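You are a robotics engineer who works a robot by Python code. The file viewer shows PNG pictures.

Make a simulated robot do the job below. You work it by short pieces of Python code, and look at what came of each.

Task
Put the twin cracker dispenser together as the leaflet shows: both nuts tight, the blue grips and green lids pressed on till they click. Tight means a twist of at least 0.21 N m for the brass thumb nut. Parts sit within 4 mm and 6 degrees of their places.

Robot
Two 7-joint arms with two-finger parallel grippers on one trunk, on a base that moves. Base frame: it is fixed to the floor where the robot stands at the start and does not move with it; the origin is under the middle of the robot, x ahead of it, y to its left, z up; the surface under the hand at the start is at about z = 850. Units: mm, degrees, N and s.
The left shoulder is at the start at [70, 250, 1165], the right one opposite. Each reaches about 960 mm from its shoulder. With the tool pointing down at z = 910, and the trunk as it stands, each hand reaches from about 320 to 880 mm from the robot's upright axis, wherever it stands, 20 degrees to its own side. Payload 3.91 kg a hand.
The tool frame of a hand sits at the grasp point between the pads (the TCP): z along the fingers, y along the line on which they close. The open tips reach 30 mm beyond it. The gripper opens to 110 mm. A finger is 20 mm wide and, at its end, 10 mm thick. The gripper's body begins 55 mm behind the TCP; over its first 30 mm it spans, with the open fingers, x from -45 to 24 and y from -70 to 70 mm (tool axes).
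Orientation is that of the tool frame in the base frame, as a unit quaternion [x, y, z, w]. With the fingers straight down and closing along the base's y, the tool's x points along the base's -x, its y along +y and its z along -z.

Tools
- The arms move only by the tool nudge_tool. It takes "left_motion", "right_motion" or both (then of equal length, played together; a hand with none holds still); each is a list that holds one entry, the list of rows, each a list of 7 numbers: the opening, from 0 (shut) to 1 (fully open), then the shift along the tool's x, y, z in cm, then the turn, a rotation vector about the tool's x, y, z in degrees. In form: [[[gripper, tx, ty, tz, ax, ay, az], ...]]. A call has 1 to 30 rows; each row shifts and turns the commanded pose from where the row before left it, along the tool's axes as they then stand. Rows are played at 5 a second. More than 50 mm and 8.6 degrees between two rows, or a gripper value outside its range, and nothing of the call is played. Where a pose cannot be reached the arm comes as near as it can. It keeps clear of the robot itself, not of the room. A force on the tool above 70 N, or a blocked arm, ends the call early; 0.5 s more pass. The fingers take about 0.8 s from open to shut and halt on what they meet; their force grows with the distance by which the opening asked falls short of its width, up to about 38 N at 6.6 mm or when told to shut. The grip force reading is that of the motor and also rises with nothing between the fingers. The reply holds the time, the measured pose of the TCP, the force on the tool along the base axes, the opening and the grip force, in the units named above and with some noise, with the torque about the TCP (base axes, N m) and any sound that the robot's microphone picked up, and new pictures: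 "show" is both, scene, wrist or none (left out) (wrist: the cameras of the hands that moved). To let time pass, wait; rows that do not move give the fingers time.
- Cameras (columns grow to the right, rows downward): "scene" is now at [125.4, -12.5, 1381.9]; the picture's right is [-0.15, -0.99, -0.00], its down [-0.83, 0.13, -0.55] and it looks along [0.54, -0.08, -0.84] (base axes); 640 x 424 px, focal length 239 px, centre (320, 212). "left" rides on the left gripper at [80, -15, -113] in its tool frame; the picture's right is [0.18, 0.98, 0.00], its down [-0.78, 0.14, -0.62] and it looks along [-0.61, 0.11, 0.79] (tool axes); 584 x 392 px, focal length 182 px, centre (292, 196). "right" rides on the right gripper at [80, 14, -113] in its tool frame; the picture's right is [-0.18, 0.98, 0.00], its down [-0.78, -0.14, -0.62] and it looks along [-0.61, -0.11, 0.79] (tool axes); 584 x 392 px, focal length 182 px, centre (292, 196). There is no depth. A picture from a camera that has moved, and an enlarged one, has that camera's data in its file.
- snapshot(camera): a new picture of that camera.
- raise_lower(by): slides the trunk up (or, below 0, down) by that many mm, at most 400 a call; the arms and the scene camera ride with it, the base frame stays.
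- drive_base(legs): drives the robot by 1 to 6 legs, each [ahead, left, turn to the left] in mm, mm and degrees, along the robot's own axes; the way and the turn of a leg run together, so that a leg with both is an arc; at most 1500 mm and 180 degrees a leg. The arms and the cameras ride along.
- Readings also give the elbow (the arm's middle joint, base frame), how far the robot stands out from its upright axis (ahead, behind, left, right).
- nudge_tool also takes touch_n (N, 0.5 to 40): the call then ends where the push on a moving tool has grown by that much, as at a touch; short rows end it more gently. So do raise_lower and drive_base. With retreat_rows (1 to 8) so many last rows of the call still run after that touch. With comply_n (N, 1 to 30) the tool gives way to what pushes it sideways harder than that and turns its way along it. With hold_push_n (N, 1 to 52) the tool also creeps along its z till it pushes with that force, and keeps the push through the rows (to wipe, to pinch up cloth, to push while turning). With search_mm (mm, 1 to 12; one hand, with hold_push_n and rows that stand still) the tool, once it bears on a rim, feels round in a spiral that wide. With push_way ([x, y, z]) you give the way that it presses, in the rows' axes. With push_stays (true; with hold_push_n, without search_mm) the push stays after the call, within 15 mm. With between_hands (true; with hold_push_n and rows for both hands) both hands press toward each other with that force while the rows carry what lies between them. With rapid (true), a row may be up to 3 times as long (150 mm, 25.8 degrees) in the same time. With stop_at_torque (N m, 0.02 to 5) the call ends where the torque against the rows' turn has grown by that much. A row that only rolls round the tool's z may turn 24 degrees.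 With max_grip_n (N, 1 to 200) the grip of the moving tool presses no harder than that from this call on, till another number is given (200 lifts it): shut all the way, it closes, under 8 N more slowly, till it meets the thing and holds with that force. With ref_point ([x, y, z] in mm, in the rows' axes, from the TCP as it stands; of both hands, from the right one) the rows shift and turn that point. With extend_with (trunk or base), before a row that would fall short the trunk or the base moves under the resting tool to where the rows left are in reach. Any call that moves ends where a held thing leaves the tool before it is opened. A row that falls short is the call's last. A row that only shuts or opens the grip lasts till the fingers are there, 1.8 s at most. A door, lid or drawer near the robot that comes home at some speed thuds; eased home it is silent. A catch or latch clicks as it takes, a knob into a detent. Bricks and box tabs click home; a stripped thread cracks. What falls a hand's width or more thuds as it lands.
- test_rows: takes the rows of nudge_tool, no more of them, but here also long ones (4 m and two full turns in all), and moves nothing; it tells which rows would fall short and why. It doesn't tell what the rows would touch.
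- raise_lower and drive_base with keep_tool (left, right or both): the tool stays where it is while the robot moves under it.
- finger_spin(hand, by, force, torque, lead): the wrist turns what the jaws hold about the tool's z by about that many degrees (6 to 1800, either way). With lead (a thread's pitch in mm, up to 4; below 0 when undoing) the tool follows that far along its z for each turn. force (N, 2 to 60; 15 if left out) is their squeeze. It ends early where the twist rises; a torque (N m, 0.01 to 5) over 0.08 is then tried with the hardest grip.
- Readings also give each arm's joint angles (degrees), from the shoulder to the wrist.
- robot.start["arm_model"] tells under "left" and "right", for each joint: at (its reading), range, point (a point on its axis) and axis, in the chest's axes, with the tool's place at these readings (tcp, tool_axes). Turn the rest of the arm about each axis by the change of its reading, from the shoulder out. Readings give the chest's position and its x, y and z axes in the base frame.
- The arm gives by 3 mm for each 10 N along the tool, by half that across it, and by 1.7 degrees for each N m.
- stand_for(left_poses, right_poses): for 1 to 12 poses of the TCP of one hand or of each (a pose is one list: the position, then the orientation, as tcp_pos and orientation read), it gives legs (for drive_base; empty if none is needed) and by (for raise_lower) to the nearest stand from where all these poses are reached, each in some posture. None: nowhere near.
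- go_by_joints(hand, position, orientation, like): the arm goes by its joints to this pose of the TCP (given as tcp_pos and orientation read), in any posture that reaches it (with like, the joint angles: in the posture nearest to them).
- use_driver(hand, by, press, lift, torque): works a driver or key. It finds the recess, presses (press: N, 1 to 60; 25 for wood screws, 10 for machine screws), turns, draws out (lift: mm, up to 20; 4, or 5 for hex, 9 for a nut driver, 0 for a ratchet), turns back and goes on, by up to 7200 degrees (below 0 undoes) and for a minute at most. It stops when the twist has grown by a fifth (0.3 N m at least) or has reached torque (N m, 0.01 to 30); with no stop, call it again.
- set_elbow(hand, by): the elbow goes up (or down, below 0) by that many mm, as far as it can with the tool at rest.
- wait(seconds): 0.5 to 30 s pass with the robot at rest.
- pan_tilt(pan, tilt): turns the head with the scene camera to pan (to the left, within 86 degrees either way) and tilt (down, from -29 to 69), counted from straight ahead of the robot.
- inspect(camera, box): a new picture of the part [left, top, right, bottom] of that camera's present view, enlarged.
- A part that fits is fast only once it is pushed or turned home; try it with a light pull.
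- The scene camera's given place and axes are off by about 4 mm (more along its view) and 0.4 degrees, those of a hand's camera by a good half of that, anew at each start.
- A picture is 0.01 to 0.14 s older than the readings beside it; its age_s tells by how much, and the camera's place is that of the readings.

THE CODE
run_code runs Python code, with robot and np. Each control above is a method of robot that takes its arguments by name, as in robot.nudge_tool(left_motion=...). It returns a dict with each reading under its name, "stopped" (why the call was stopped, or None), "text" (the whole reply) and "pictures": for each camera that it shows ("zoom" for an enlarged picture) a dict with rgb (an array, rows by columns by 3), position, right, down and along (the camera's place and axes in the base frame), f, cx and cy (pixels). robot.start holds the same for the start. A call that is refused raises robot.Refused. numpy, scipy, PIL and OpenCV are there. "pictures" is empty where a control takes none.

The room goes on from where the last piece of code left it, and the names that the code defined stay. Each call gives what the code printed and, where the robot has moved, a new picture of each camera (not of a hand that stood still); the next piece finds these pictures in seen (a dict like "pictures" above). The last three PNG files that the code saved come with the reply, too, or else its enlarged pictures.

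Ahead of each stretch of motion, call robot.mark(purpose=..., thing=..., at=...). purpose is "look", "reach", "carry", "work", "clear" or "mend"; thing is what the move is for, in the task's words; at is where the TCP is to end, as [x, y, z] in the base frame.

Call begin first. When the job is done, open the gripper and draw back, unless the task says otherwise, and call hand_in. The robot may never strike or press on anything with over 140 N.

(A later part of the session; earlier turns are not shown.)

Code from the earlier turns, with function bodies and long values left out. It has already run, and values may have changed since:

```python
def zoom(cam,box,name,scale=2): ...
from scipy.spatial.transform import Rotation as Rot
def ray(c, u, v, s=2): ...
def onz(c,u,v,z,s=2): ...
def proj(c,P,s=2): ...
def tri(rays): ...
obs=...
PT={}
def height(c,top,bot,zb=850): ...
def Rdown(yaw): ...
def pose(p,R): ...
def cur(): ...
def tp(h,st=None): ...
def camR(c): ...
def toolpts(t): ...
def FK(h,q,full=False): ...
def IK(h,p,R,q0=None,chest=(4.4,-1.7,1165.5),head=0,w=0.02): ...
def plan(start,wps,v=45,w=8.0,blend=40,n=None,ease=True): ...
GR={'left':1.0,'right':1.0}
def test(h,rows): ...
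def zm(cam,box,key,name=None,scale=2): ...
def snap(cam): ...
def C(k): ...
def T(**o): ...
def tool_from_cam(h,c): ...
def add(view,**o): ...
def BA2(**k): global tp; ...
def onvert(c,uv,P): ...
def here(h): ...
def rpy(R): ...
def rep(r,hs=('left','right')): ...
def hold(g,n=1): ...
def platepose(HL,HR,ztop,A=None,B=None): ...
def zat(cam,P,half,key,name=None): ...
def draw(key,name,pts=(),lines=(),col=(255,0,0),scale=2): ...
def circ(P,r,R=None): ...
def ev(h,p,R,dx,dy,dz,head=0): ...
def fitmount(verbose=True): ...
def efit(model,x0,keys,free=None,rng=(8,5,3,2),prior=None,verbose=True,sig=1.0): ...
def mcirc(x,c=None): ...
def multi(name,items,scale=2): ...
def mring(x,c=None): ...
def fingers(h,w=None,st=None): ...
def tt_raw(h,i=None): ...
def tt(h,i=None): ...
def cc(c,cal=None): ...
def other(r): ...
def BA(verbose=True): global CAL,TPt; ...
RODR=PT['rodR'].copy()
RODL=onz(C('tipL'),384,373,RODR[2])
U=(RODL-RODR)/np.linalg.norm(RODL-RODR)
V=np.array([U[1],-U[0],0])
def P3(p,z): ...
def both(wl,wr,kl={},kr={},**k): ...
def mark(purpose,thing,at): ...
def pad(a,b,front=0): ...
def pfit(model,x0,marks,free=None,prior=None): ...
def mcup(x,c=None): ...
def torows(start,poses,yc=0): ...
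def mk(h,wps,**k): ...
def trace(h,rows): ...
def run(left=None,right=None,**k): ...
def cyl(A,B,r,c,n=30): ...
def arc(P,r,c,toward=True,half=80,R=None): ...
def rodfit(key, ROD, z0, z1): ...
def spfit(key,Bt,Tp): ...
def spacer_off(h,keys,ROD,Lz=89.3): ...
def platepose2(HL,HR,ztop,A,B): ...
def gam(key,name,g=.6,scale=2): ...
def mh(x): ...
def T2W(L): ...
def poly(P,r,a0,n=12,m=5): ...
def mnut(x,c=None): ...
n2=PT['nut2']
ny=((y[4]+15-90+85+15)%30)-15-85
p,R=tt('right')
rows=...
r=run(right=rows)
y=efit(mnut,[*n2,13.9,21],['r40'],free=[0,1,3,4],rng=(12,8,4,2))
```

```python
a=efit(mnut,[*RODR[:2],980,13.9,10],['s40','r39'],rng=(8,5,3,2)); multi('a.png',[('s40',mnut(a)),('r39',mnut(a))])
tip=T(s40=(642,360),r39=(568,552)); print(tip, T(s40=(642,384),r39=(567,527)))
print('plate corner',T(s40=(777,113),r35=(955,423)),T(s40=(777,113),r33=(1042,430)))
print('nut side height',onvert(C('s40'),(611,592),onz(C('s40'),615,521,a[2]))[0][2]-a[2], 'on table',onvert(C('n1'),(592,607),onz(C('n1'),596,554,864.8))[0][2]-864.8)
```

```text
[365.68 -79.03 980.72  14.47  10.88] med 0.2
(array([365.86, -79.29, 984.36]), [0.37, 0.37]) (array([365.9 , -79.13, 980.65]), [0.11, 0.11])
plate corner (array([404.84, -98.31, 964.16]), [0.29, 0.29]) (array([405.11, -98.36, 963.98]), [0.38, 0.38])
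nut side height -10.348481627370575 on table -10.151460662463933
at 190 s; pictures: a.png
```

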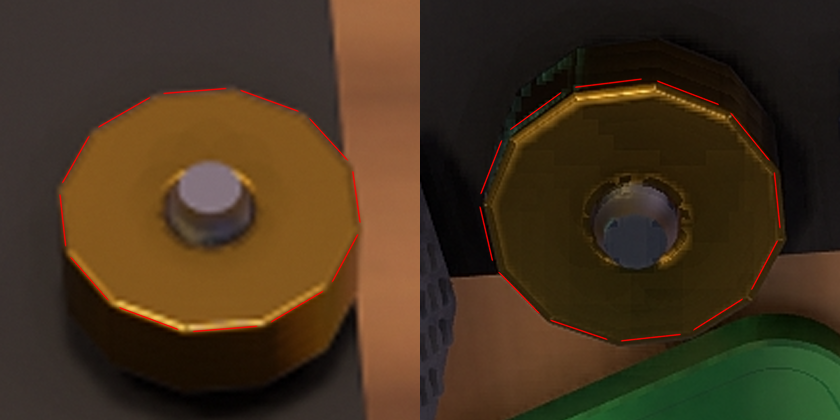

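```python
p,R=tt('right')
r=run(right=mk('right',[(P3(y,884.7),Rdown(ny),.42)],v=14)+hold(.42)+hold(0),max_grip_n=25)
p,R=tt('right'); NZ=p[2]-850.0
zm('right',[240,115,340,200],'r41'); y2=efit(mnut,[*p[:2],864.8,13.9,21],['r41'],free=[0,1,3,4],rng=(16,10,5,3)); NUT=R.inv().apply(P3(y2,850)-p); print(NUT); multi('c.png',[('r41',mnut(y2))])
Rt=Rdown(-80); tg=P3(RODL,984.6+4)-Rt.apply(NUT)
rows=mk('right',[(P3(p,950)+[8,0,0],R,0),(np.array([310,-160,1050.]),Rt,0),(P3(tg,1050),Rt,0),(tg,Rt,0)],v=44,blend=[30,50,18,0]); test('right',rows); print(trace('right',rows).round(0))
```

```text
right meas-pred [-0.2   0.88  1.18] rot [-0.26 -0.17  0.01]
t 192.3 stopped: None
right [ 243.57 -260.66  885.43] rpy [  0.14  -0.28 -83.7 ] F [-0.4, 0.1, 1.5] T [0.02, 0.0, 0.02] w 26.8 gf 22.1 
   q [53.8, 61.8, -88.4, 129.6, -123.4, 78.2, -25.4] elb [104.1, -592.0, 1165.1]
[ 244.22 -263.11  864.8    13.82   20.03] med 0.29
[-2.34  0.29 35.45]
right 15 rows: every row is in reach
[[ 246. -261.  907.]
 [ 254. -256.  948.]
 [ 269. -231.  979.]
 [ 285. -203. 1007.]
 [ 301. -174. 1033.]
 [ 315. -137. 1048.]
 [ 326.  -96. 1050.]
 [ 337.  -55. 1050.]
 [ 347.  -13. 1050.]
 [ 358.   28. 1050.]
 [ 368.   69. 1050.]
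 [ 379.  110. 1050.]
 [ 389.  152. 1050.]
 [ 396.  177. 1039.]
 [ 396.  177. 1024.]]
at 192 s; pictures: scene, right, c.png
```

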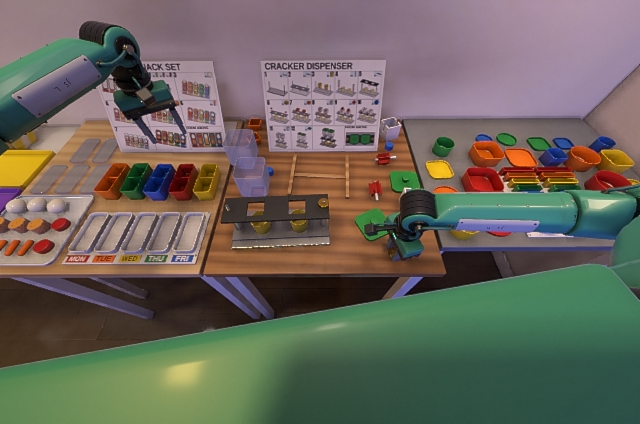

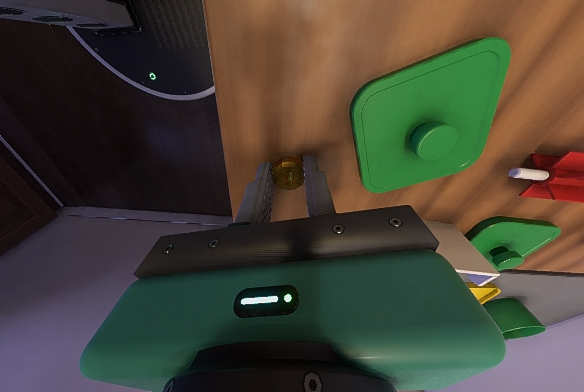

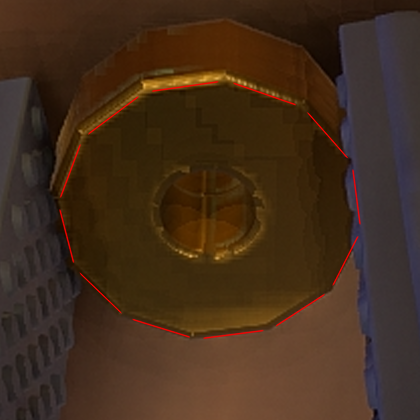

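```python
zat('scene',P3(RODL,975),14,'s41')
mark('carry','brass thumb nut onto the left rod',P3(RODL,1008))
r=run(right=rows)
zm('right',[225,105,355,200],'r42','a.png'); zat('scene',P3(RODL,990),12,'s42','b.png')
```

```text
right meas-pred [ 2.57 -1.07  0.45] rot [ 0.15  0.17 -0.28]
t 196.5 stopped: None
right [ 398.22  176.5  1024.46] rpy [ -0.14   0.18 -80.28] F [0.6, -0.1, 0.1] T [0.02, -0.04, 0.03] w 26.8 gf 22.1 
   q [76.8, -6.0, -84.1, 77.7, -104.5, 93.9, -17.5] elb [324.6, -188.9, 1194.6]
at 196 s; pictures: scene, right, a.png, b.png
```

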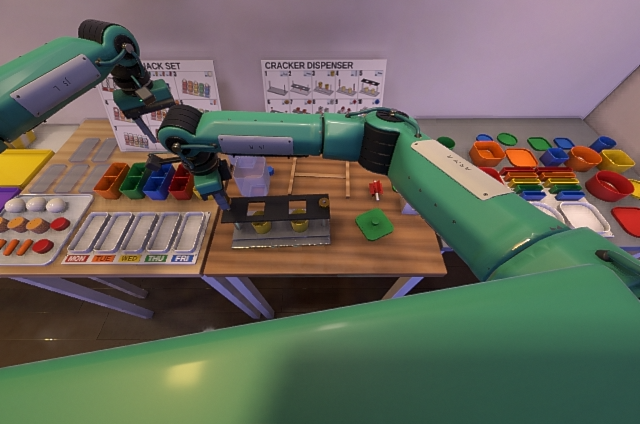

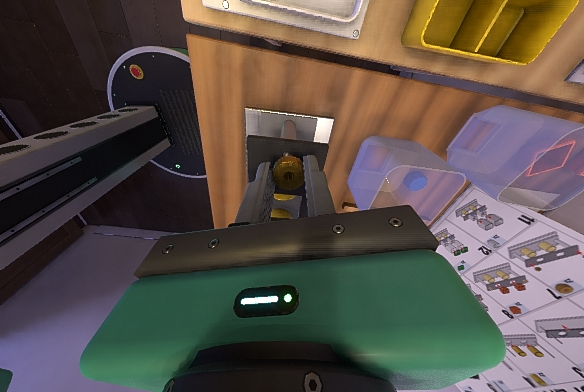

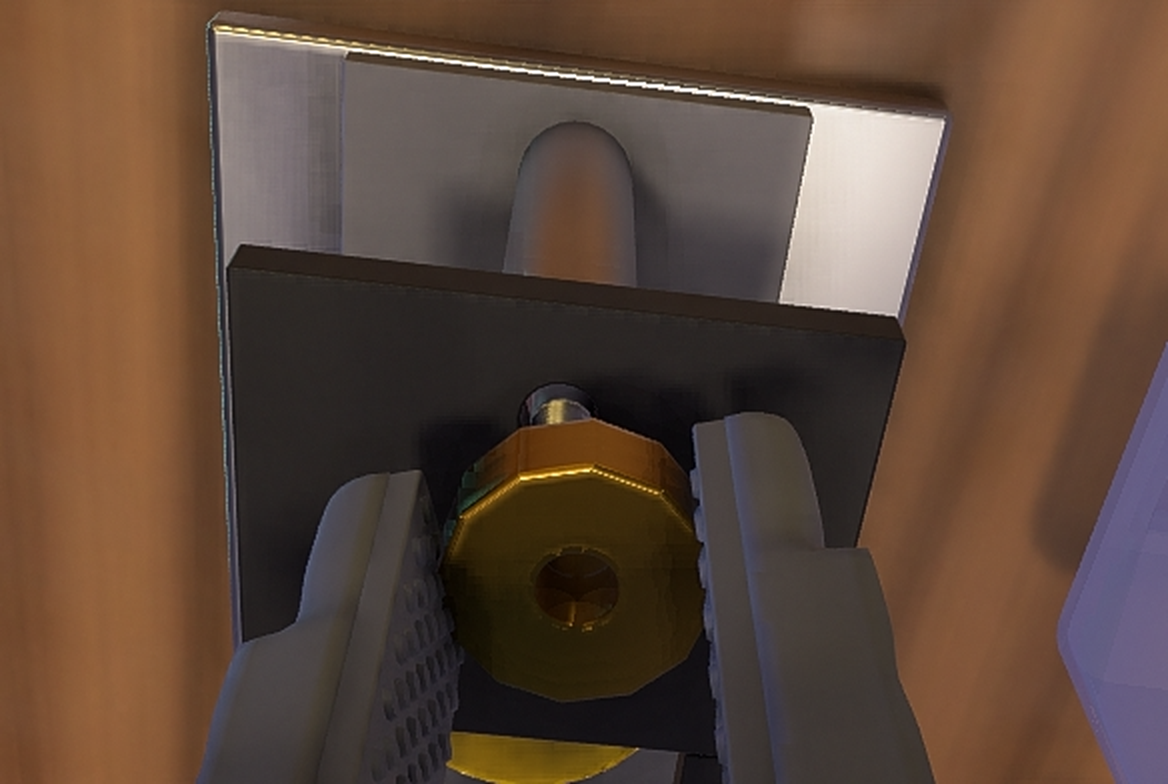

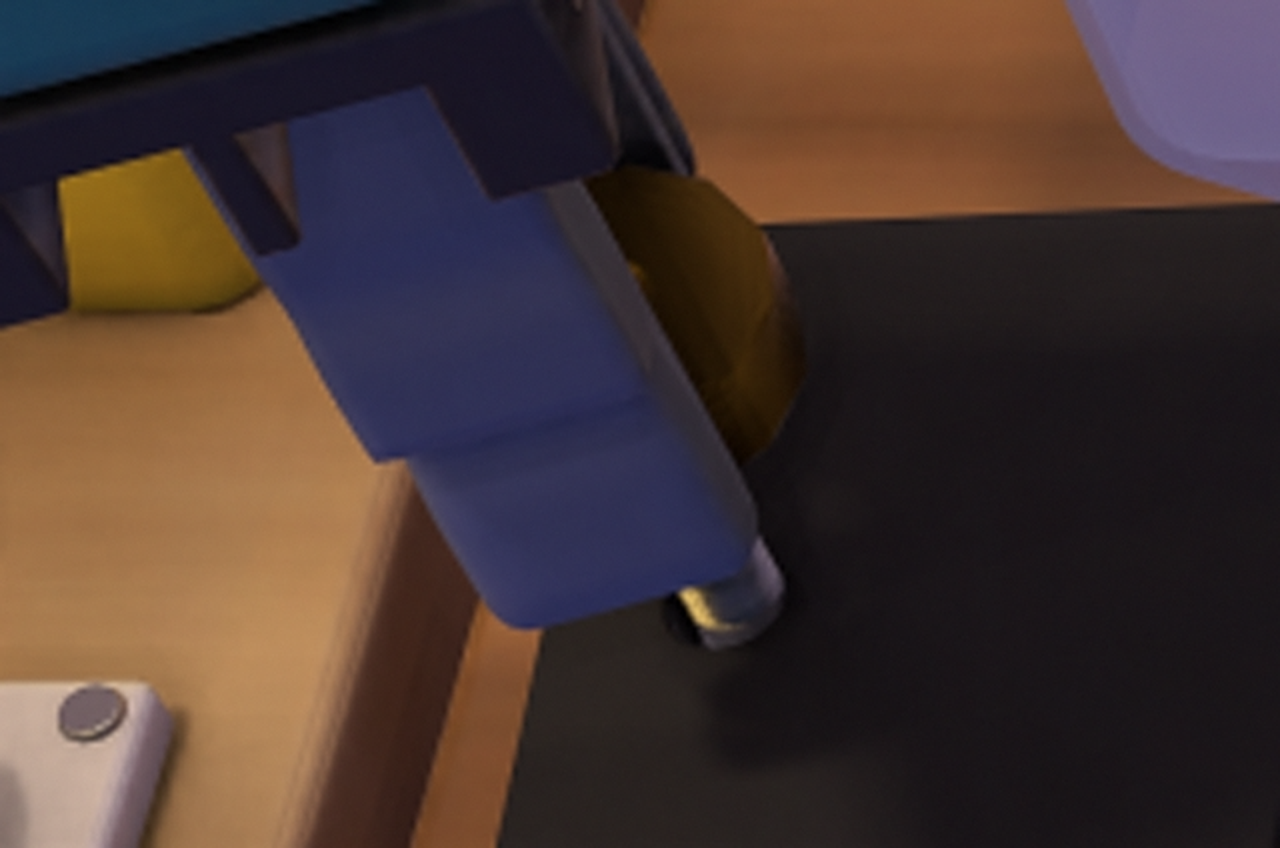

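```python
p,R=tt('right'); zt=p[2]-NZ+14.8
b1=onz(C('r42'),211,24,860.6);b2=onz(C('r42'),946,118,860.6); rod=(b1+b2)/2-15.95*U+.3*V; print(np.linalg.norm(b1-b2),rod-RODL)
nc=onz(C('r42'),576,588,zt); print('nut',R.inv().apply(nc-p),'move',(rod-nc)[:2])
def lat(key,uv,P):
    o,d=ray(C(key),*uv); w=np.cross(d,[0,0,1.]); w/=np.linalg.norm(w); return (o-P)@w,w
print('hand: rod edges',lat('r42',(529,412),nc),lat('r42',(592,412),nc))
print('scene: rod edges',lat('s42',(770,558),RODL),lat('s42',(692,618),RODL),'nut edge',lat('s42',(785,280),RODL))
```

```text
126.93032958037486 [  -0.41   -0.26 -123.98]
nut [-1.6   0.14 20.63] move [-2.42 -0.03]
hand: rod edges (np.float64(6.5544141960025915), array([-0.99,  0.13,  0.  ])) (np.float64(-1.237935444839558), array([-1.  ,  0.03,  0.  ]))
scene: rod edges (np.float64(3.754980664263116), array([ 0.41, -0.91,  0.  ])) (np.float64(-4.02394750064888), array([ 0.43, -0.9 ,  0.  ])) nut edge (np.float64(15.235754578165103), array([ 0.39, -0.92,  0.  ]))
at 196 s; pictures: none, as the robot has not moved
```

```python
d=np.array([-2.3,.15,0])
rows=torows(here('right'),[(p+d-[0,0,z],R,0) for z in (1,3,5.5,8,10.5,13,15,17,19,21)])
r=run(right=rows,touch_n=3.5)
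print('nut bottom',tt('right')[0][2]-NZ); zm('right',[240,115,340,200],'r43','a.png')
```

```text
right meas-pred [0.46 0.86 3.8 ] rot [-0.02 -0.09  0.08]
t 199.0 stopped: stopped in row 10 (right hand): the force on the tool changed by as much as was asked; the commanded pose now lies on the row's line, as far along as the tool got
right [ 396.38  177.49 1007.26] rpy [ -0.06   0.15 -80.19] F [-0.4, -0.1, 0.2] T [-0.04, -0.05, 0.02] w 26.4 gf 19.9 
   q [75.7, -5.9, -85.3, 77.6, -105.5, 92.6, -17.4] elb [324.6, -187.9, 1186.3]
nut bottom 971.8242388889519
at 199 s; pictures: scene, right, a.png
```

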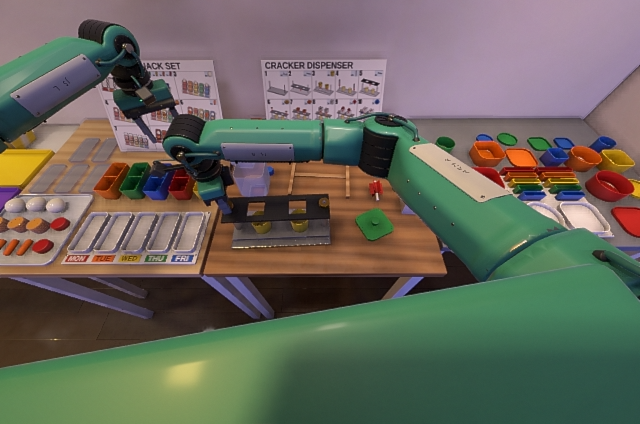

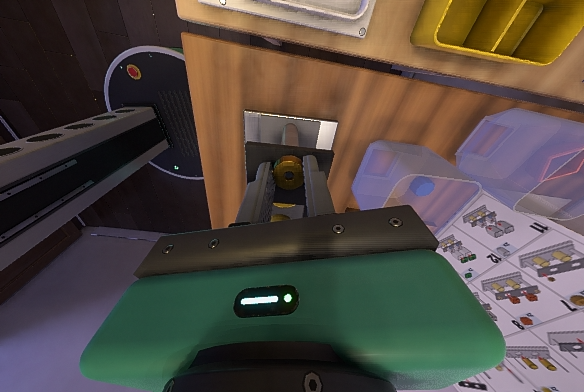

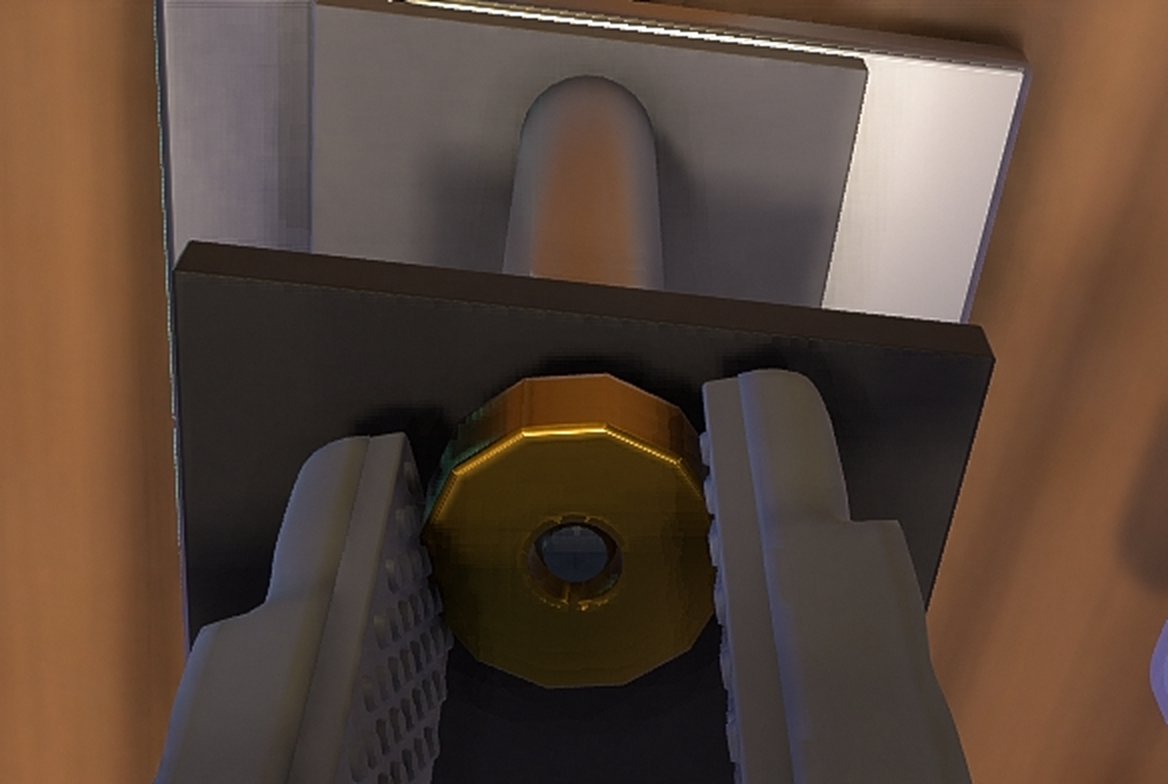

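```python
p,R=tt('right'); q=R.inv().apply(onz(C('r43'),575,553,984.6)-p); print(q)
mark('work','brass thumb nut on the left rod',P3(RODL,1001))
r=run(right=[[.33,0,0,0,0,0,0],[.33,float(q[0])/10,float(q[1])/10,0.12,0,0,0]])
r=other(robot.finger_spin(hand='right',by=1800,force=15,torque=0.30,lead=1.25))
zm('right',[240,115,340,200],'r44','a.png')
```

```text
[-1.54  0.13 22.65]
right meas-pred [-0.09 -0.82  0.28] rot [ 0.04  0.08 -0.02]
t 199.9 stopped: None
right [ 396.73  175.55 1006.21] rpy [ -0.13   0.2  -80.21] F [0.2, 0.4, -0.2] T [-0.01, -0.02, -0.03] w 36.0 gf 0.1 
   q [75.6, -5.7, -85.3, 77.8, -105.5, 92.6, -17.4] elb [324.8, -187.5, 1188.2]
t 268.1 stopped: None
left [ 590.24  310.35 1100.75] rpy [ 0.13  0.24 20.09] F [1.0, -0.4, -0.2] T [0.01, -0.02, 0.01] w 66.2 gf 0.0 
   q [88.4, 39.4, -85.5, 71.7, -92.3, 93.0, -127.7] elb [261.9, 488.1, 1279.5]
right [ 395.89  175.24 1000.13] rpy [-0.51  0.56 99.86] F [0.4, -0.6, -1.0] T [0.01, -0.01, 0.02] w 41.4 gf 0.1 
   q [77.8, -5.8, -89.0, 77.7, -103.3, 89.8, 163.6] elb [326.0, -192.3, 1200.8]
    ['fingers rolled: 1260.0', 'strokes: 8']
at 268 s; pictures: scene, right, a.png
```

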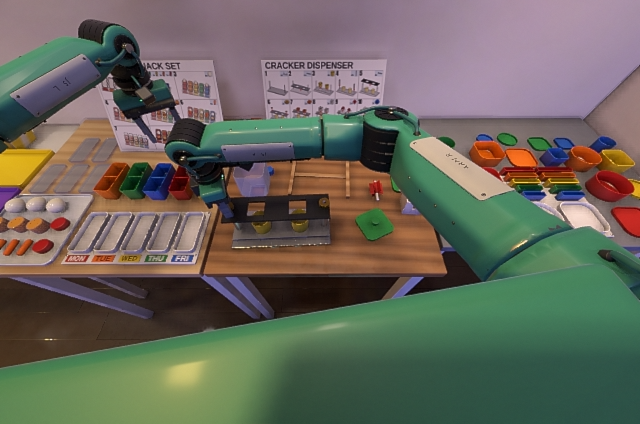

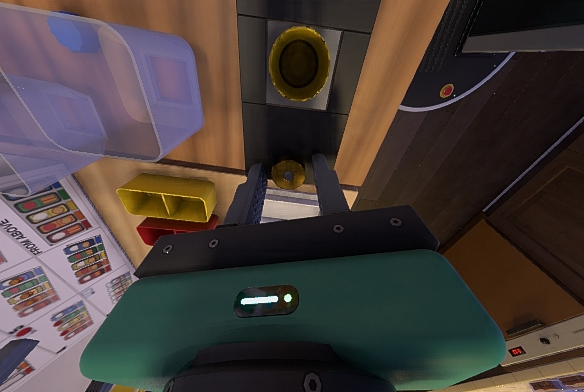

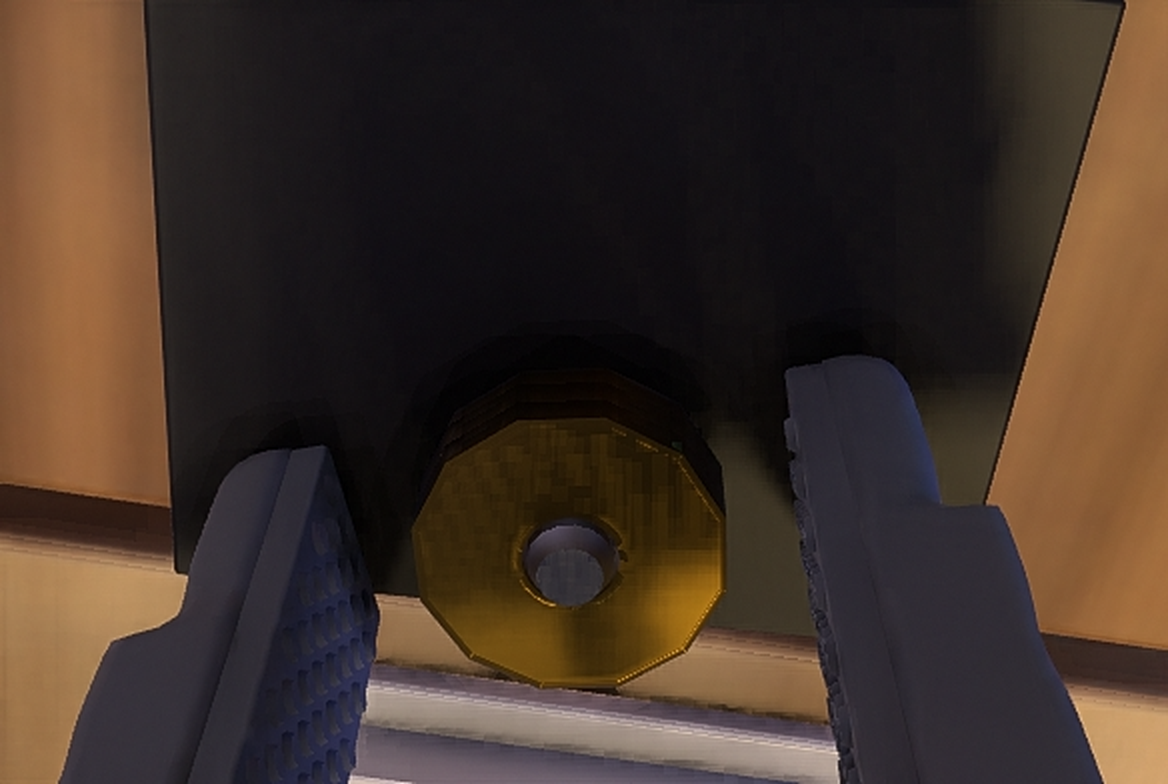

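```python
r=other(robot.finger_spin(hand='right',by=1080,force=15,torque=0.30,lead=1.25))
zm('right',[240,115,340,200],'r45','a.png')
```

```text
t 298.9 stopped: the twist at the wrist rose to the torque asked for
left [ 590.24  310.25 1100.75] rpy [ 0.13  0.24 20.09] F [0.7, -0.2, -0.1] T [0.04, 0.03, -0.01] w 66.2 gf 0.0 
   q [88.4, 39.4, -85.5, 71.7, -92.3, 93.0, -127.7] elb [261.9, 488.1, 1279.5]
right [397.16 175.35 999.85] rpy [ -0.17  -0.67 -61.01] F [0.4, -0.2, 1.1] T [0.01, 0.04, 0.0] w 40.9 gf 0.0 
   q [84.6, -6.3, -97.5, 77.2, -94.2, 82.7, -35.0] elb [333.0, -185.6, 1242.4]
    ['fingers rolled: 212.0', 'strokes: 4']
at 299 s; pictures: scene, right, a.png
```

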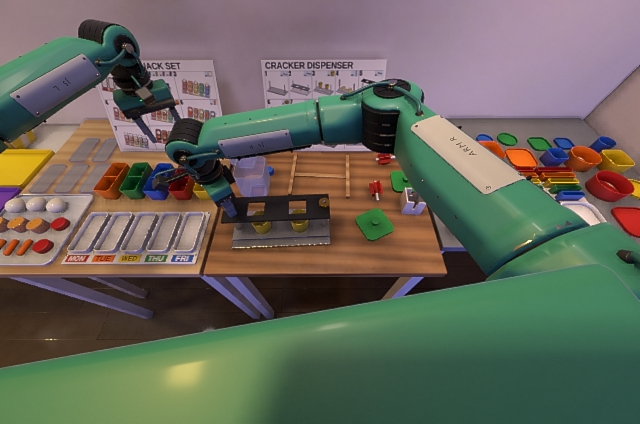

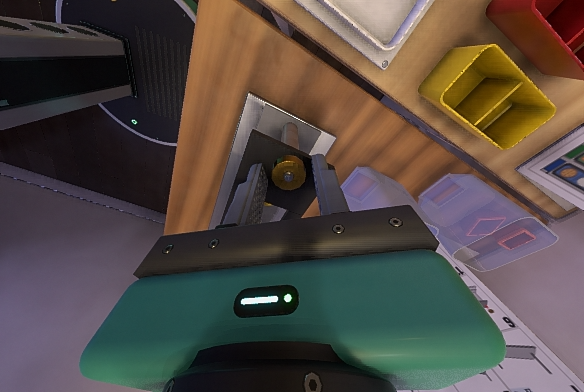

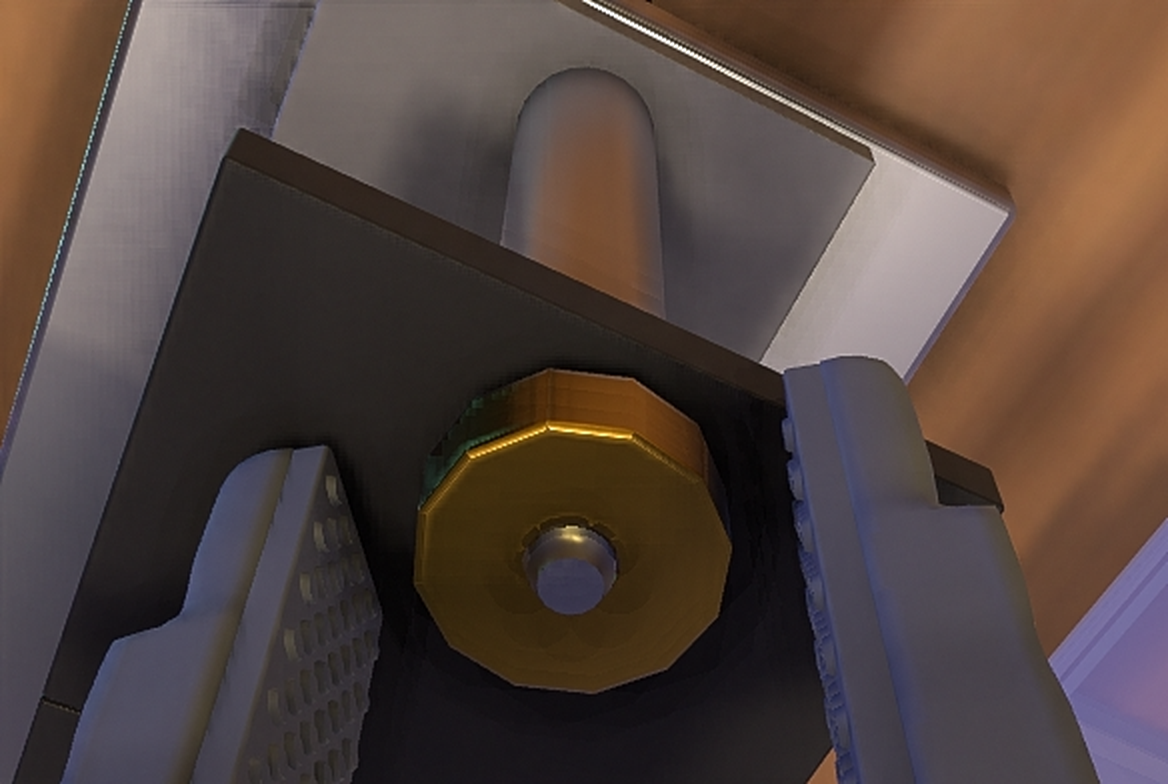

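```python
zm('left',[60,0,290,230],'l46','a.png'); zm('scene',[195,100,285,160],'s46','b.png'); zm('right',[410,165,570,275],'r46','c.png')
```

```text
at 299 s; pictures: a.png, b.png, c.png
```

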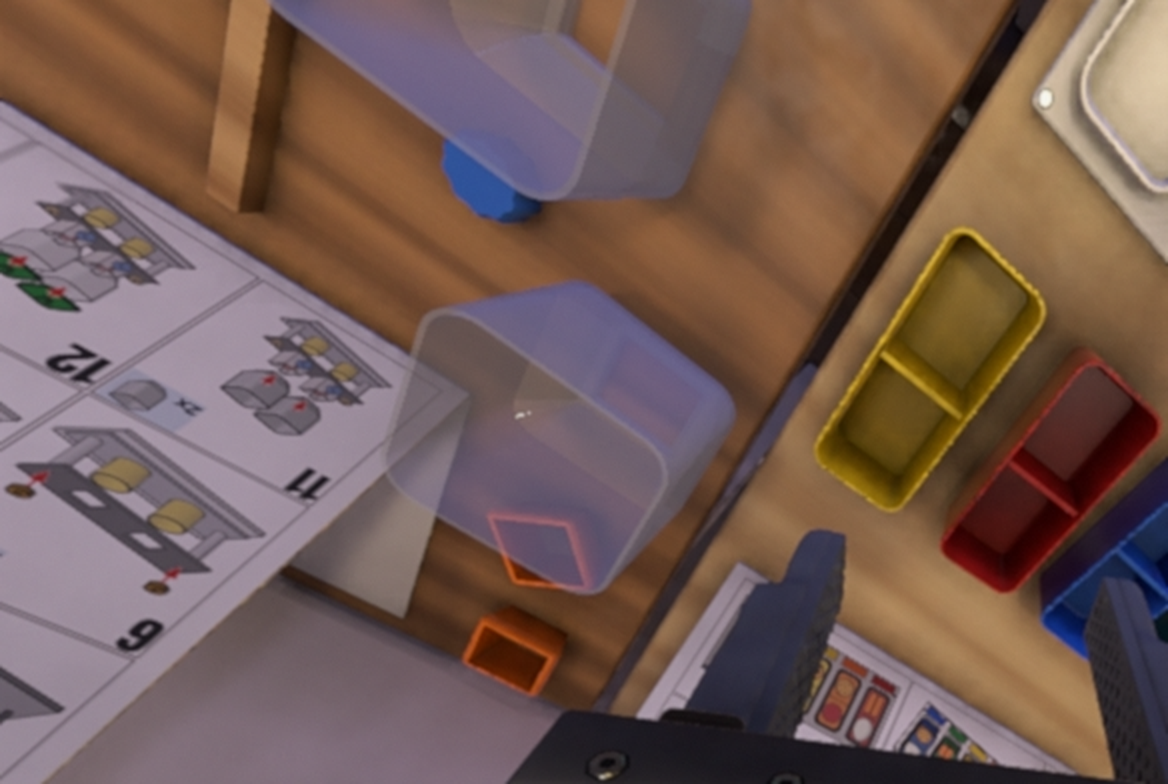

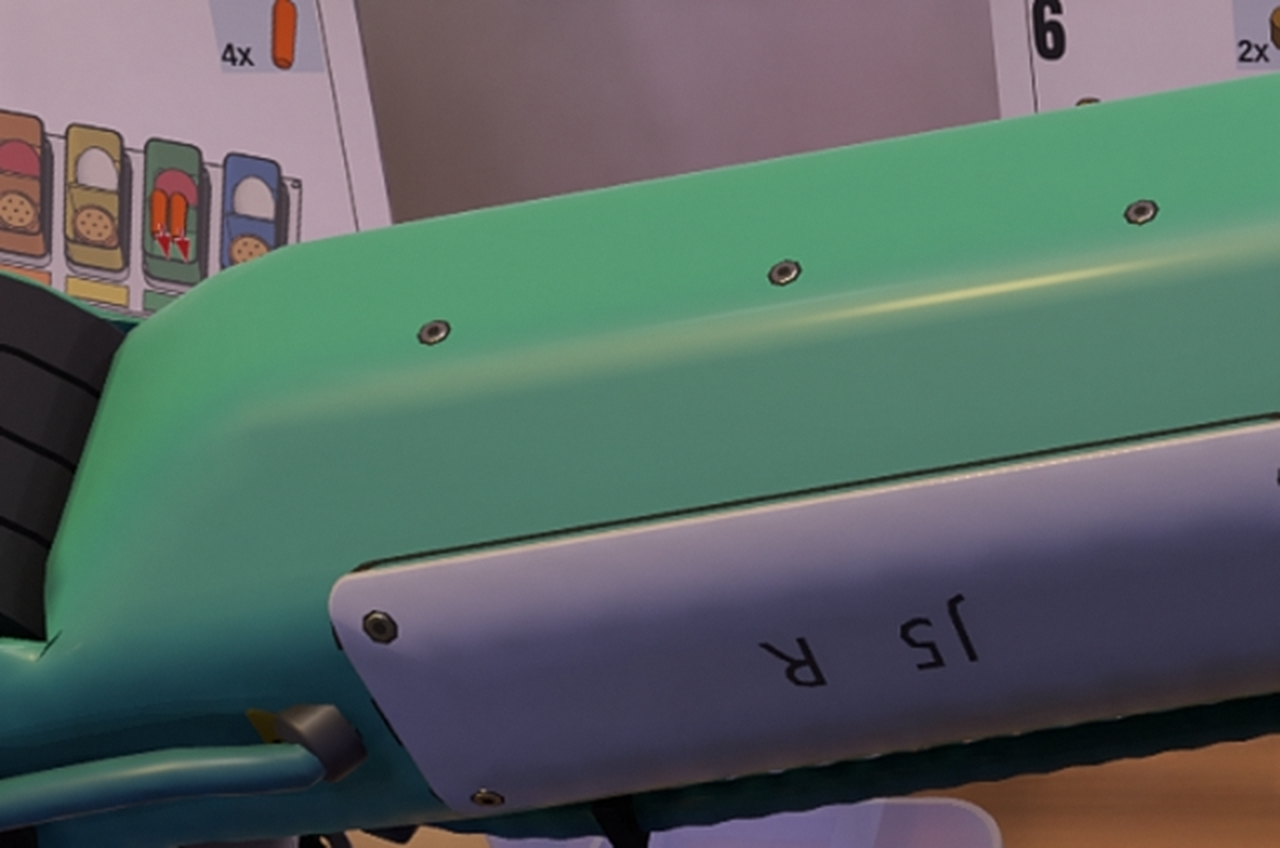

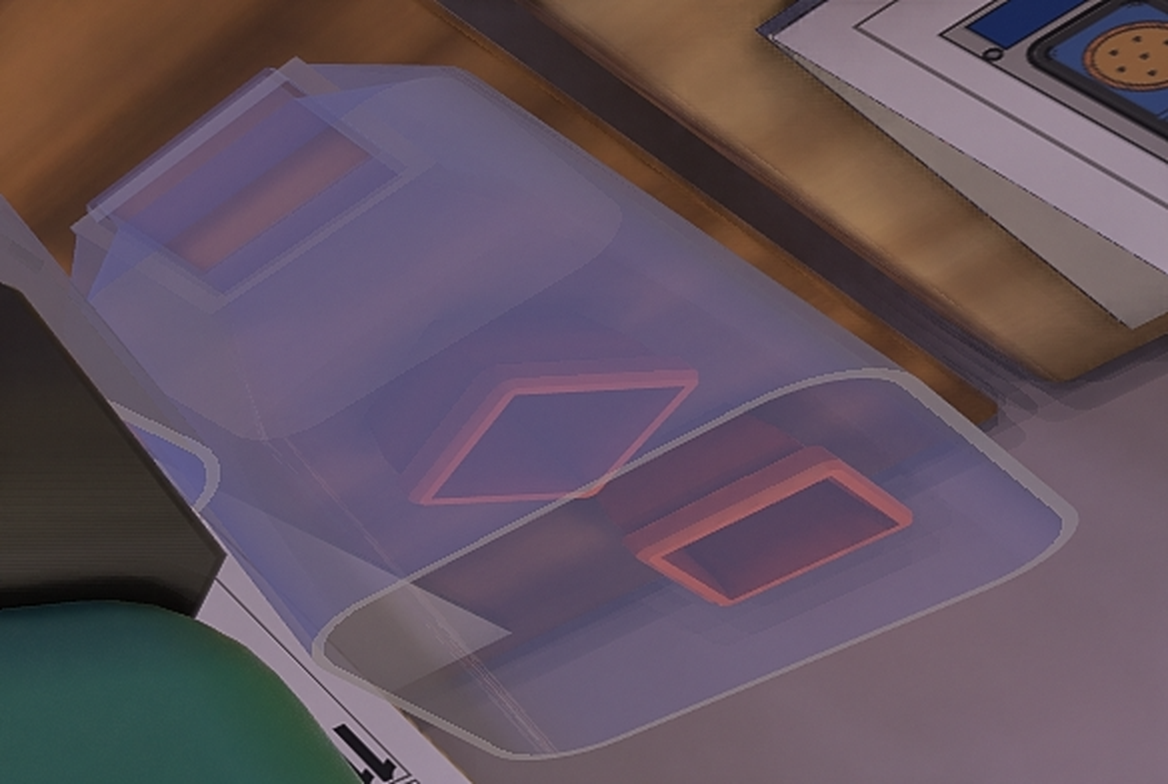

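```python
add('l46',ch1b=(490,513),ch1d=(571,520),ch1c=(592,592),ch1a=(514,585),ch2a=(463,660),ch2b=(483,620),ch2d=(556,657),ch2c=(535,696),leaf2=(742,563),leafL=(468,396),stand=(404,617))
add('r46',ch1b=(415,503),ch1d=(510,381),ch1c=(698,379),ch1a=(596,497),ch2b=(637,560),ch2d=(835,457),ch2c=(913,521),ch2a=(724,606),leaf2=(768,38),stand=(511,632))
add('left',ch2b=(652,146),ch2d=(541,144),ch2c=(560,80),ch2a=(666,82),leaf2=(346,386))
for k in ['ch1a','ch1b','ch1d','ch1c','ch2a','ch2b','ch2d','ch2c','leaf2','leafL','stand']:
    PT[k],e=tri([ray(C(v),*uv) for v,uv in obs[k].items()]); print(k,PT[k],e)
def rsq(P,a,b,r,yaw,n=8,m=10):
    out=[]; cs=[(1,1),(-1,1),(-1,-1),(1,-1)]
    for i,(sx,sy) in enumerate(cs):
        t=np.radians(90*i+np.linspace(0,90,n)); arc_=np.stack([sx*(a-r)+r*np.cos(t),sy*(b-r)+r*np.sin(t),0*t],1); out.append(arc_)
    pts=[]
    for i in range(4):
        pts.append(out[i]); A=out[i][-1];B=out[(i+1)%4][0]; pts.append(A+(B-A)*np.linspace(0,1,m+2)[1:-1,None])
    pts.append(out[0][:1])
    return np.array(P)+Rot.from_euler('z',yaw,degrees=True).apply(np.vstack(pts))
def mhop(x,c=None): return [rsq(x[:3],x[3],x[4],x[5],x[6])]
hop2=efit(mhop,[690,158,970,47,47,16,-11],['l46','r46','left','L2'],rng=(14,10,6,3,2)); hop1=efit(mhop,[542,118,970,47,47,16,-9],['left','L2'],rng=(10,6,3,2))
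multi('a.png',[(k,mhop(hop2)) for k in ['l46','r46','left','L2']]+[(k,mhop(hop1)) for k in ['left','L2']])
zm('scene',[170,255,450,345],'legs','b.png')
```

```text
ch1a [832.35 114.29 876.27] [1.84, 0.69, 1.58, 2.0]
ch1b [789.21  96.02 875.95] [1.08, 0.45, 2.12, 1.81]
ch1d [766.55 140.17 879.18] [0.63, 0.63]
ch1c [812.66 156.82 876.63] [1.63, 0.1, 2.17, 2.49]
ch2a [916.61  89.92 876.17] [1.67, 1.79, 1.08]
ch2b [874.81  97.22 873.83] [2.38, 2.68, 1.68]
ch2d [881.69 145.15 874.88] [0.76, 0.92, 0.74]
ch2c [923.92 136.67 877.69] [2.18, 2.15, 0.63]
leaf2 [762.33 229.07 852.99] [2.88, 2.35, 0.84]
leafL [735.88  70.32 852.48] [1.1, 0.56, 0.7, 1.05]
stand [921.87  40.08 852.93] [1.51, 1.51]
[686.07 159.01 972.17  43.83  49.03  16.64 -11.77] med 0.26
[541.19 119.33 970.45  44.12  45.27  16.68  -8.64] med 0.23
at 299 s; pictures: a.png, b.png
```

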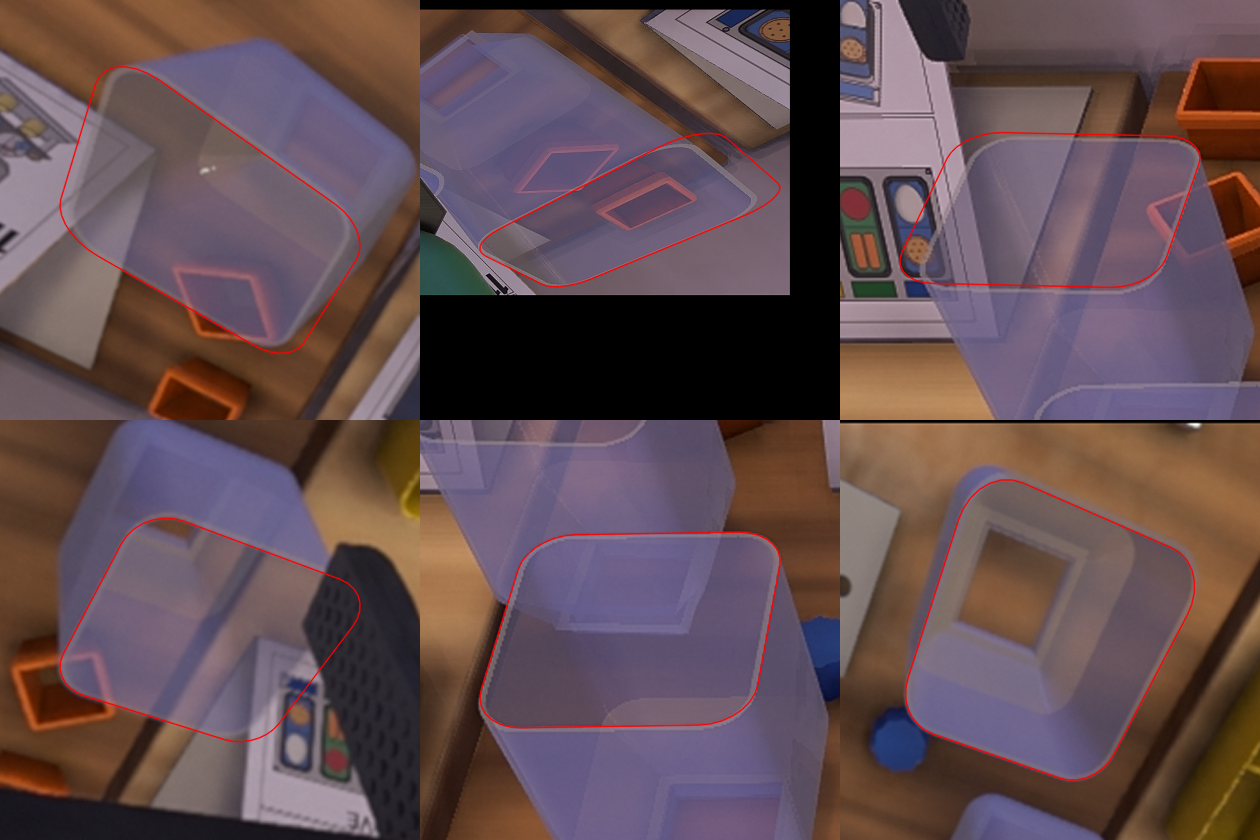

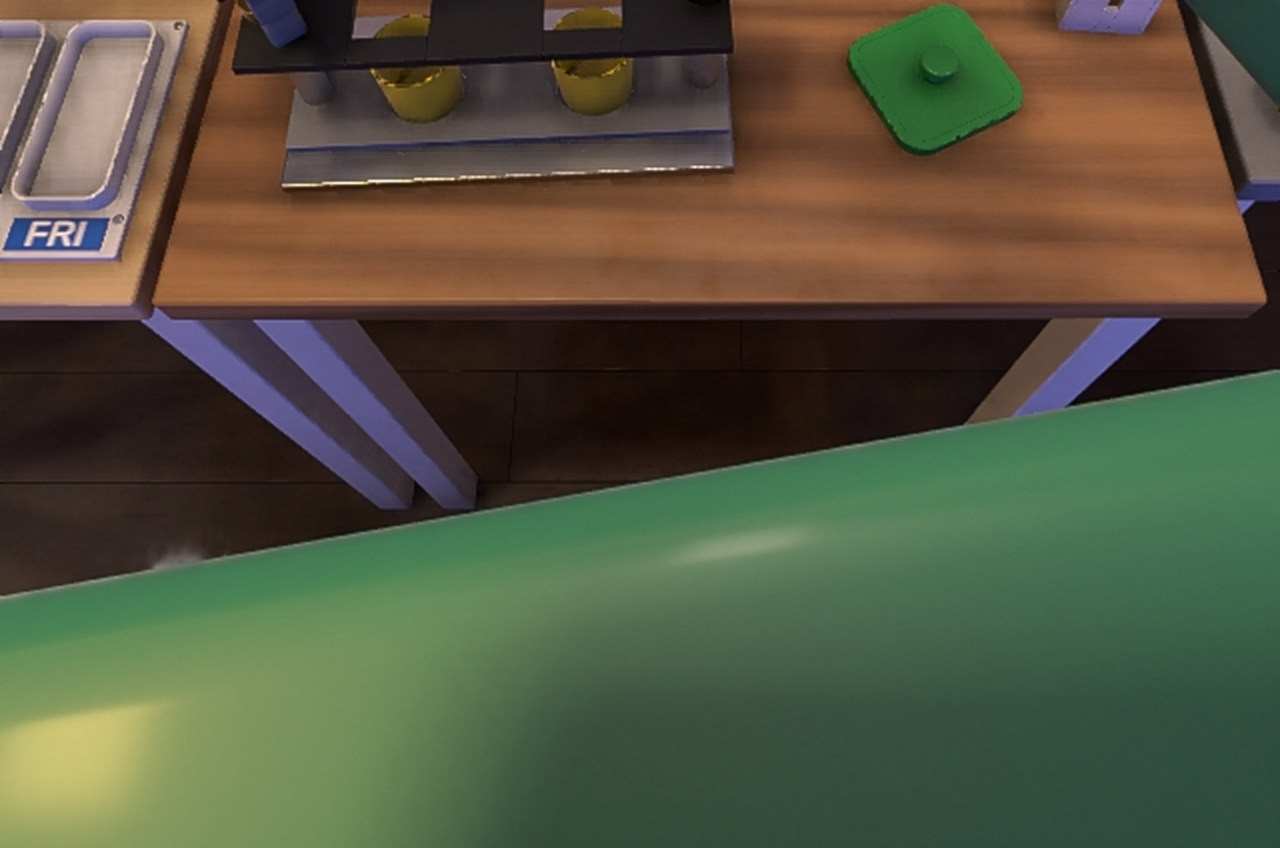

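```python
hop2=efit(mhop,[685,155,970.5,44.7,44.7,16.7,-11.8],['l46','r46','left','L2'],free=[0,1,6],rng=(8,5,3,2))
lg=C('legs'); print('leg L',onz(lg,473,509,0),onz(lg,443,510,0),onz(lg,477,477,0)); 
print('table front',onz(lg,155,303,850),onz(lg,1265,303,850))
e=tri([ray(C('r13b'),56,523),ray(C('r18'),19,436),ray(C('r29'),245,613)]); print('LED',e); zb=e[0][2]
rim=np.array([onz(C('r29'),*uv,zb) for uv in [(50,195),(135,603),(300,640),(220,638)]]+[onz(C('r13b'),50,555,zb),onz(C('r18'),25,478,zb),onz(C('r10a'),600,30,zb)]); print(rim,np.linalg.norm(rim[:,:2]-[-130.8,-1.8],axis=1))
print('column foot',[onz(C('r29'),*uv,zb) for uv in [(117,405),(212,542),(28,438)]])
for a in (0.0,): 
    o,d=ray(lg,1020,410); print('right leg ray', o+d*(600-o[2])/d[2],o+d*(300-o[2])/d[2], o+d*(0-o[2])/d[2])
    o,d=ray(lg,1100,320); print('right leg ray', o+d*(800-o[2])/d[2],o+d*(700-o[2])/d[2], o+d*(600-o[2])/d[2])
```

```text
[686.76 155.24 970.5   44.7   44.7   16.7  -11.79] med 0.46
leg L [292.8 222.5   0. ] [297.93 260.12   0.  ] [330.28 215.17   0.  ]
table front [274.04 275.17 850.  ] [ 162.07 -387.83  850.  ]
LED (array([-218.46, -206.57,  270.21]), [0.49, 0.9, 0.84])
[[-110.26  285.19  270.21]
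 [-365.43 -142.43  270.21]
 [-165.25 -275.33  270.21]
 [-282.48 -234.24  270.21]
 [-245.61 -252.    270.21]
 [-235.83 -257.2   270.21]
 [ 133.53  -80.3   270.21]] [287.73 273.55 275.69 277.55 275.29 276.15 275.74]
column foot [array([-190.88,   95.43,  270.21]), array([-193.15,  -94.08,  270.21]), array([-327.35,   97.23,  270.21])]
right leg ray [ 175.88 -303.61  600.  ] [ 235.19 -402.64  300.  ] [ 294.5  -501.68    0.  ]
right leg ray [ 181.87 -307.25  800.  ] [ 208.19 -350.27  700.  ] [ 234.51 -393.3   600.  ]
at 299 s; pictures: none, as the robot has not moved
```

```python
for k,h,p_,R_ in [('ch1','left',(800,127,897),Rot.from_rotvec(np.radians(10)*np.array([-.38,.92,0]))*Rdown(22.5)),('ch2','left',(895,117,893),Rot.from_euler('y',-15,degrees=True)*Rdown(-9)),('ch2up','left',(870,125,1100),Rot.from_euler('y',-15,degrees=True)*Rdown(-9)),
   ('chL','left',(388,104,1020),Rot.from_euler('x',15,degrees=True)*Rdown(83)),('chR','left',(374,-7,1020),Rot.from_euler('x',-10,degrees=True)*Rdown(83)),('h1','right',(393,-370,915),Rdown(-14)),('hR','right',(374,-7,1060),Rdown(-7)),('hL','right',(388,104,1060),Rdown(173)),('h2','right',(752,-415,915),Rdown(100))]:
    print(k,[ev(h,p_,R_,*s) for s in [(60,-20,200,-9.6),(60,-20,160,-9.6),(40,-20,180,-9.6),(70,-20,200,-9.6)]])
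p,R=tt('right')
rows=mk('right',[(P3(p,1045),R,.42),(np.array([360,-40,1050.]),Rdown(-35),.6),(np.array([300,-290,1045.]),Rdown(-5),.72)],v=45,blend=[20,60,0]); test('right',rows); print(trace('right',rows).round(0))
```

```text
ch1 ['  40j6', '  38j6', '  38j6', '  41j6']
ch2 ['  18j7', '  21j7', '  13j7', '  21j7']
ch2up ['  29j7', '  29j7', '  26j7', '  31j7']
chL ['   6j4', '   3j4', '   7j4', '   5j4']
chR ['   7j4', '   4j4', '   8j4', '   6j4']
h1 ['  23j4', '  18j4', '  23j4', '  21j4']
hR ['  22j4', '  21j4', '  24j4', '  21j4']
hL ['  14j2', '  13j2', '  14j2', '  13j2']
h2 ['  43j4', '  41j6', '  37j4', '  44j6']
right 13 rows: every row is in reach
[[ 397.  175. 1022.]
 [ 393.  150. 1046.]
 [ 385.  106. 1047.]
 [ 378.   62. 1048.]
 [ 370.   18. 1049.]
 [ 362.  -26. 1049.]
 [ 353.  -69. 1049.]
 [ 343. -113. 1049.]
 [ 332. -156. 1048.]
 [ 322. -199. 1047.]
 [ 311. -242. 1046.]
 [ 304. -275. 1045.]
 [ 300. -290. 1045.]]
at 299 s; pictures: scene
```

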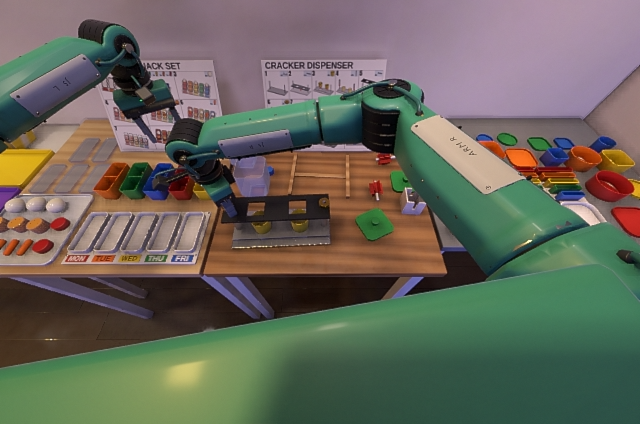

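```python
mark('clear','brass thumb nut',[300,-290,1045])
r=run(right=rows)
zm('scene',[210,175,340,260],'s47','a.png')
mark('reach','orange chute',[800,127,897])
r=other(robot.raise_lower(by=100))
r=other(robot.drive_base(legs=[[188,-3,-9.4]]))
print(r['robot x, y, heading'],r['chest position'])
```

```text
right meas-pred [-3.36 -1.86 -3.07] rot [ 0.46 -0.09  0.39]
t 302.7 stopped: None
right [ 296.64 -291.86 1041.93] rpy [ 0.47 -0.05 -4.61] F [0.1, -1.1, -1.1] T [0.0, 0.03, 0.02] w 79.2 gf 0.1 
   q [90.4, 67.4, -99.6, 130.8, -96.0, 82.4, -111.9] elb [110.4, -611.3, 1283.2]
t 304.5 stopped: None
left [ 590.92  307.78 1199.92] rpy [ 0.11  0.29 20.03] F [1.0, 0.4, 0.1] T [0.01, -0.03, 0.02] w 66.2 gf 0.0 
   q [88.1, 39.3, -85.3, 71.4, -92.4, 93.0, -127.9] elb [263.0, 488.9, 1373.5]
right [ 297.48 -290.83 1141.3 ] rpy [ 0.44  0.07 -4.54] F [0.2, -0.3, 0.7] T [0.0, 0.02, 0.0] w 79.2 gf 0.0 
   q [90.9, 67.4, -100.3, 130.8, -96.0, 82.1, -111.9] elb [111.8, -612.9, 1384.6]
t 306.7 stopped: None
left [ 817.13  168.74 1199.42] rpy [ 0.13  0.36 10.65] F [0.3, -0.4, -0.4] T [0.01, -0.01, 0.02] w 66.2 gf 0.1 
   q [88.1, 39.2, -85.3, 71.4, -92.4, 93.0, -127.9] elb [520.5, 398.4, 1376.5]
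right [ 431.47 -374.66 1141.36] rpy [  0.47   0.05 -13.86] F [-0.5, -0.3, 0.4] T [0.01, 0.01, 0.01] w 79.2 gf 0.1 
   q [90.9, 67.3, -100.3, 130.7, -95.9, 82.1, -111.9] elb [193.3, -660.1, 1382.4]
[55.3, -15.0, -9.4] [61.5, -19.9, 1383.8]
at 307 s; pictures: scene, right, left, a.png
```

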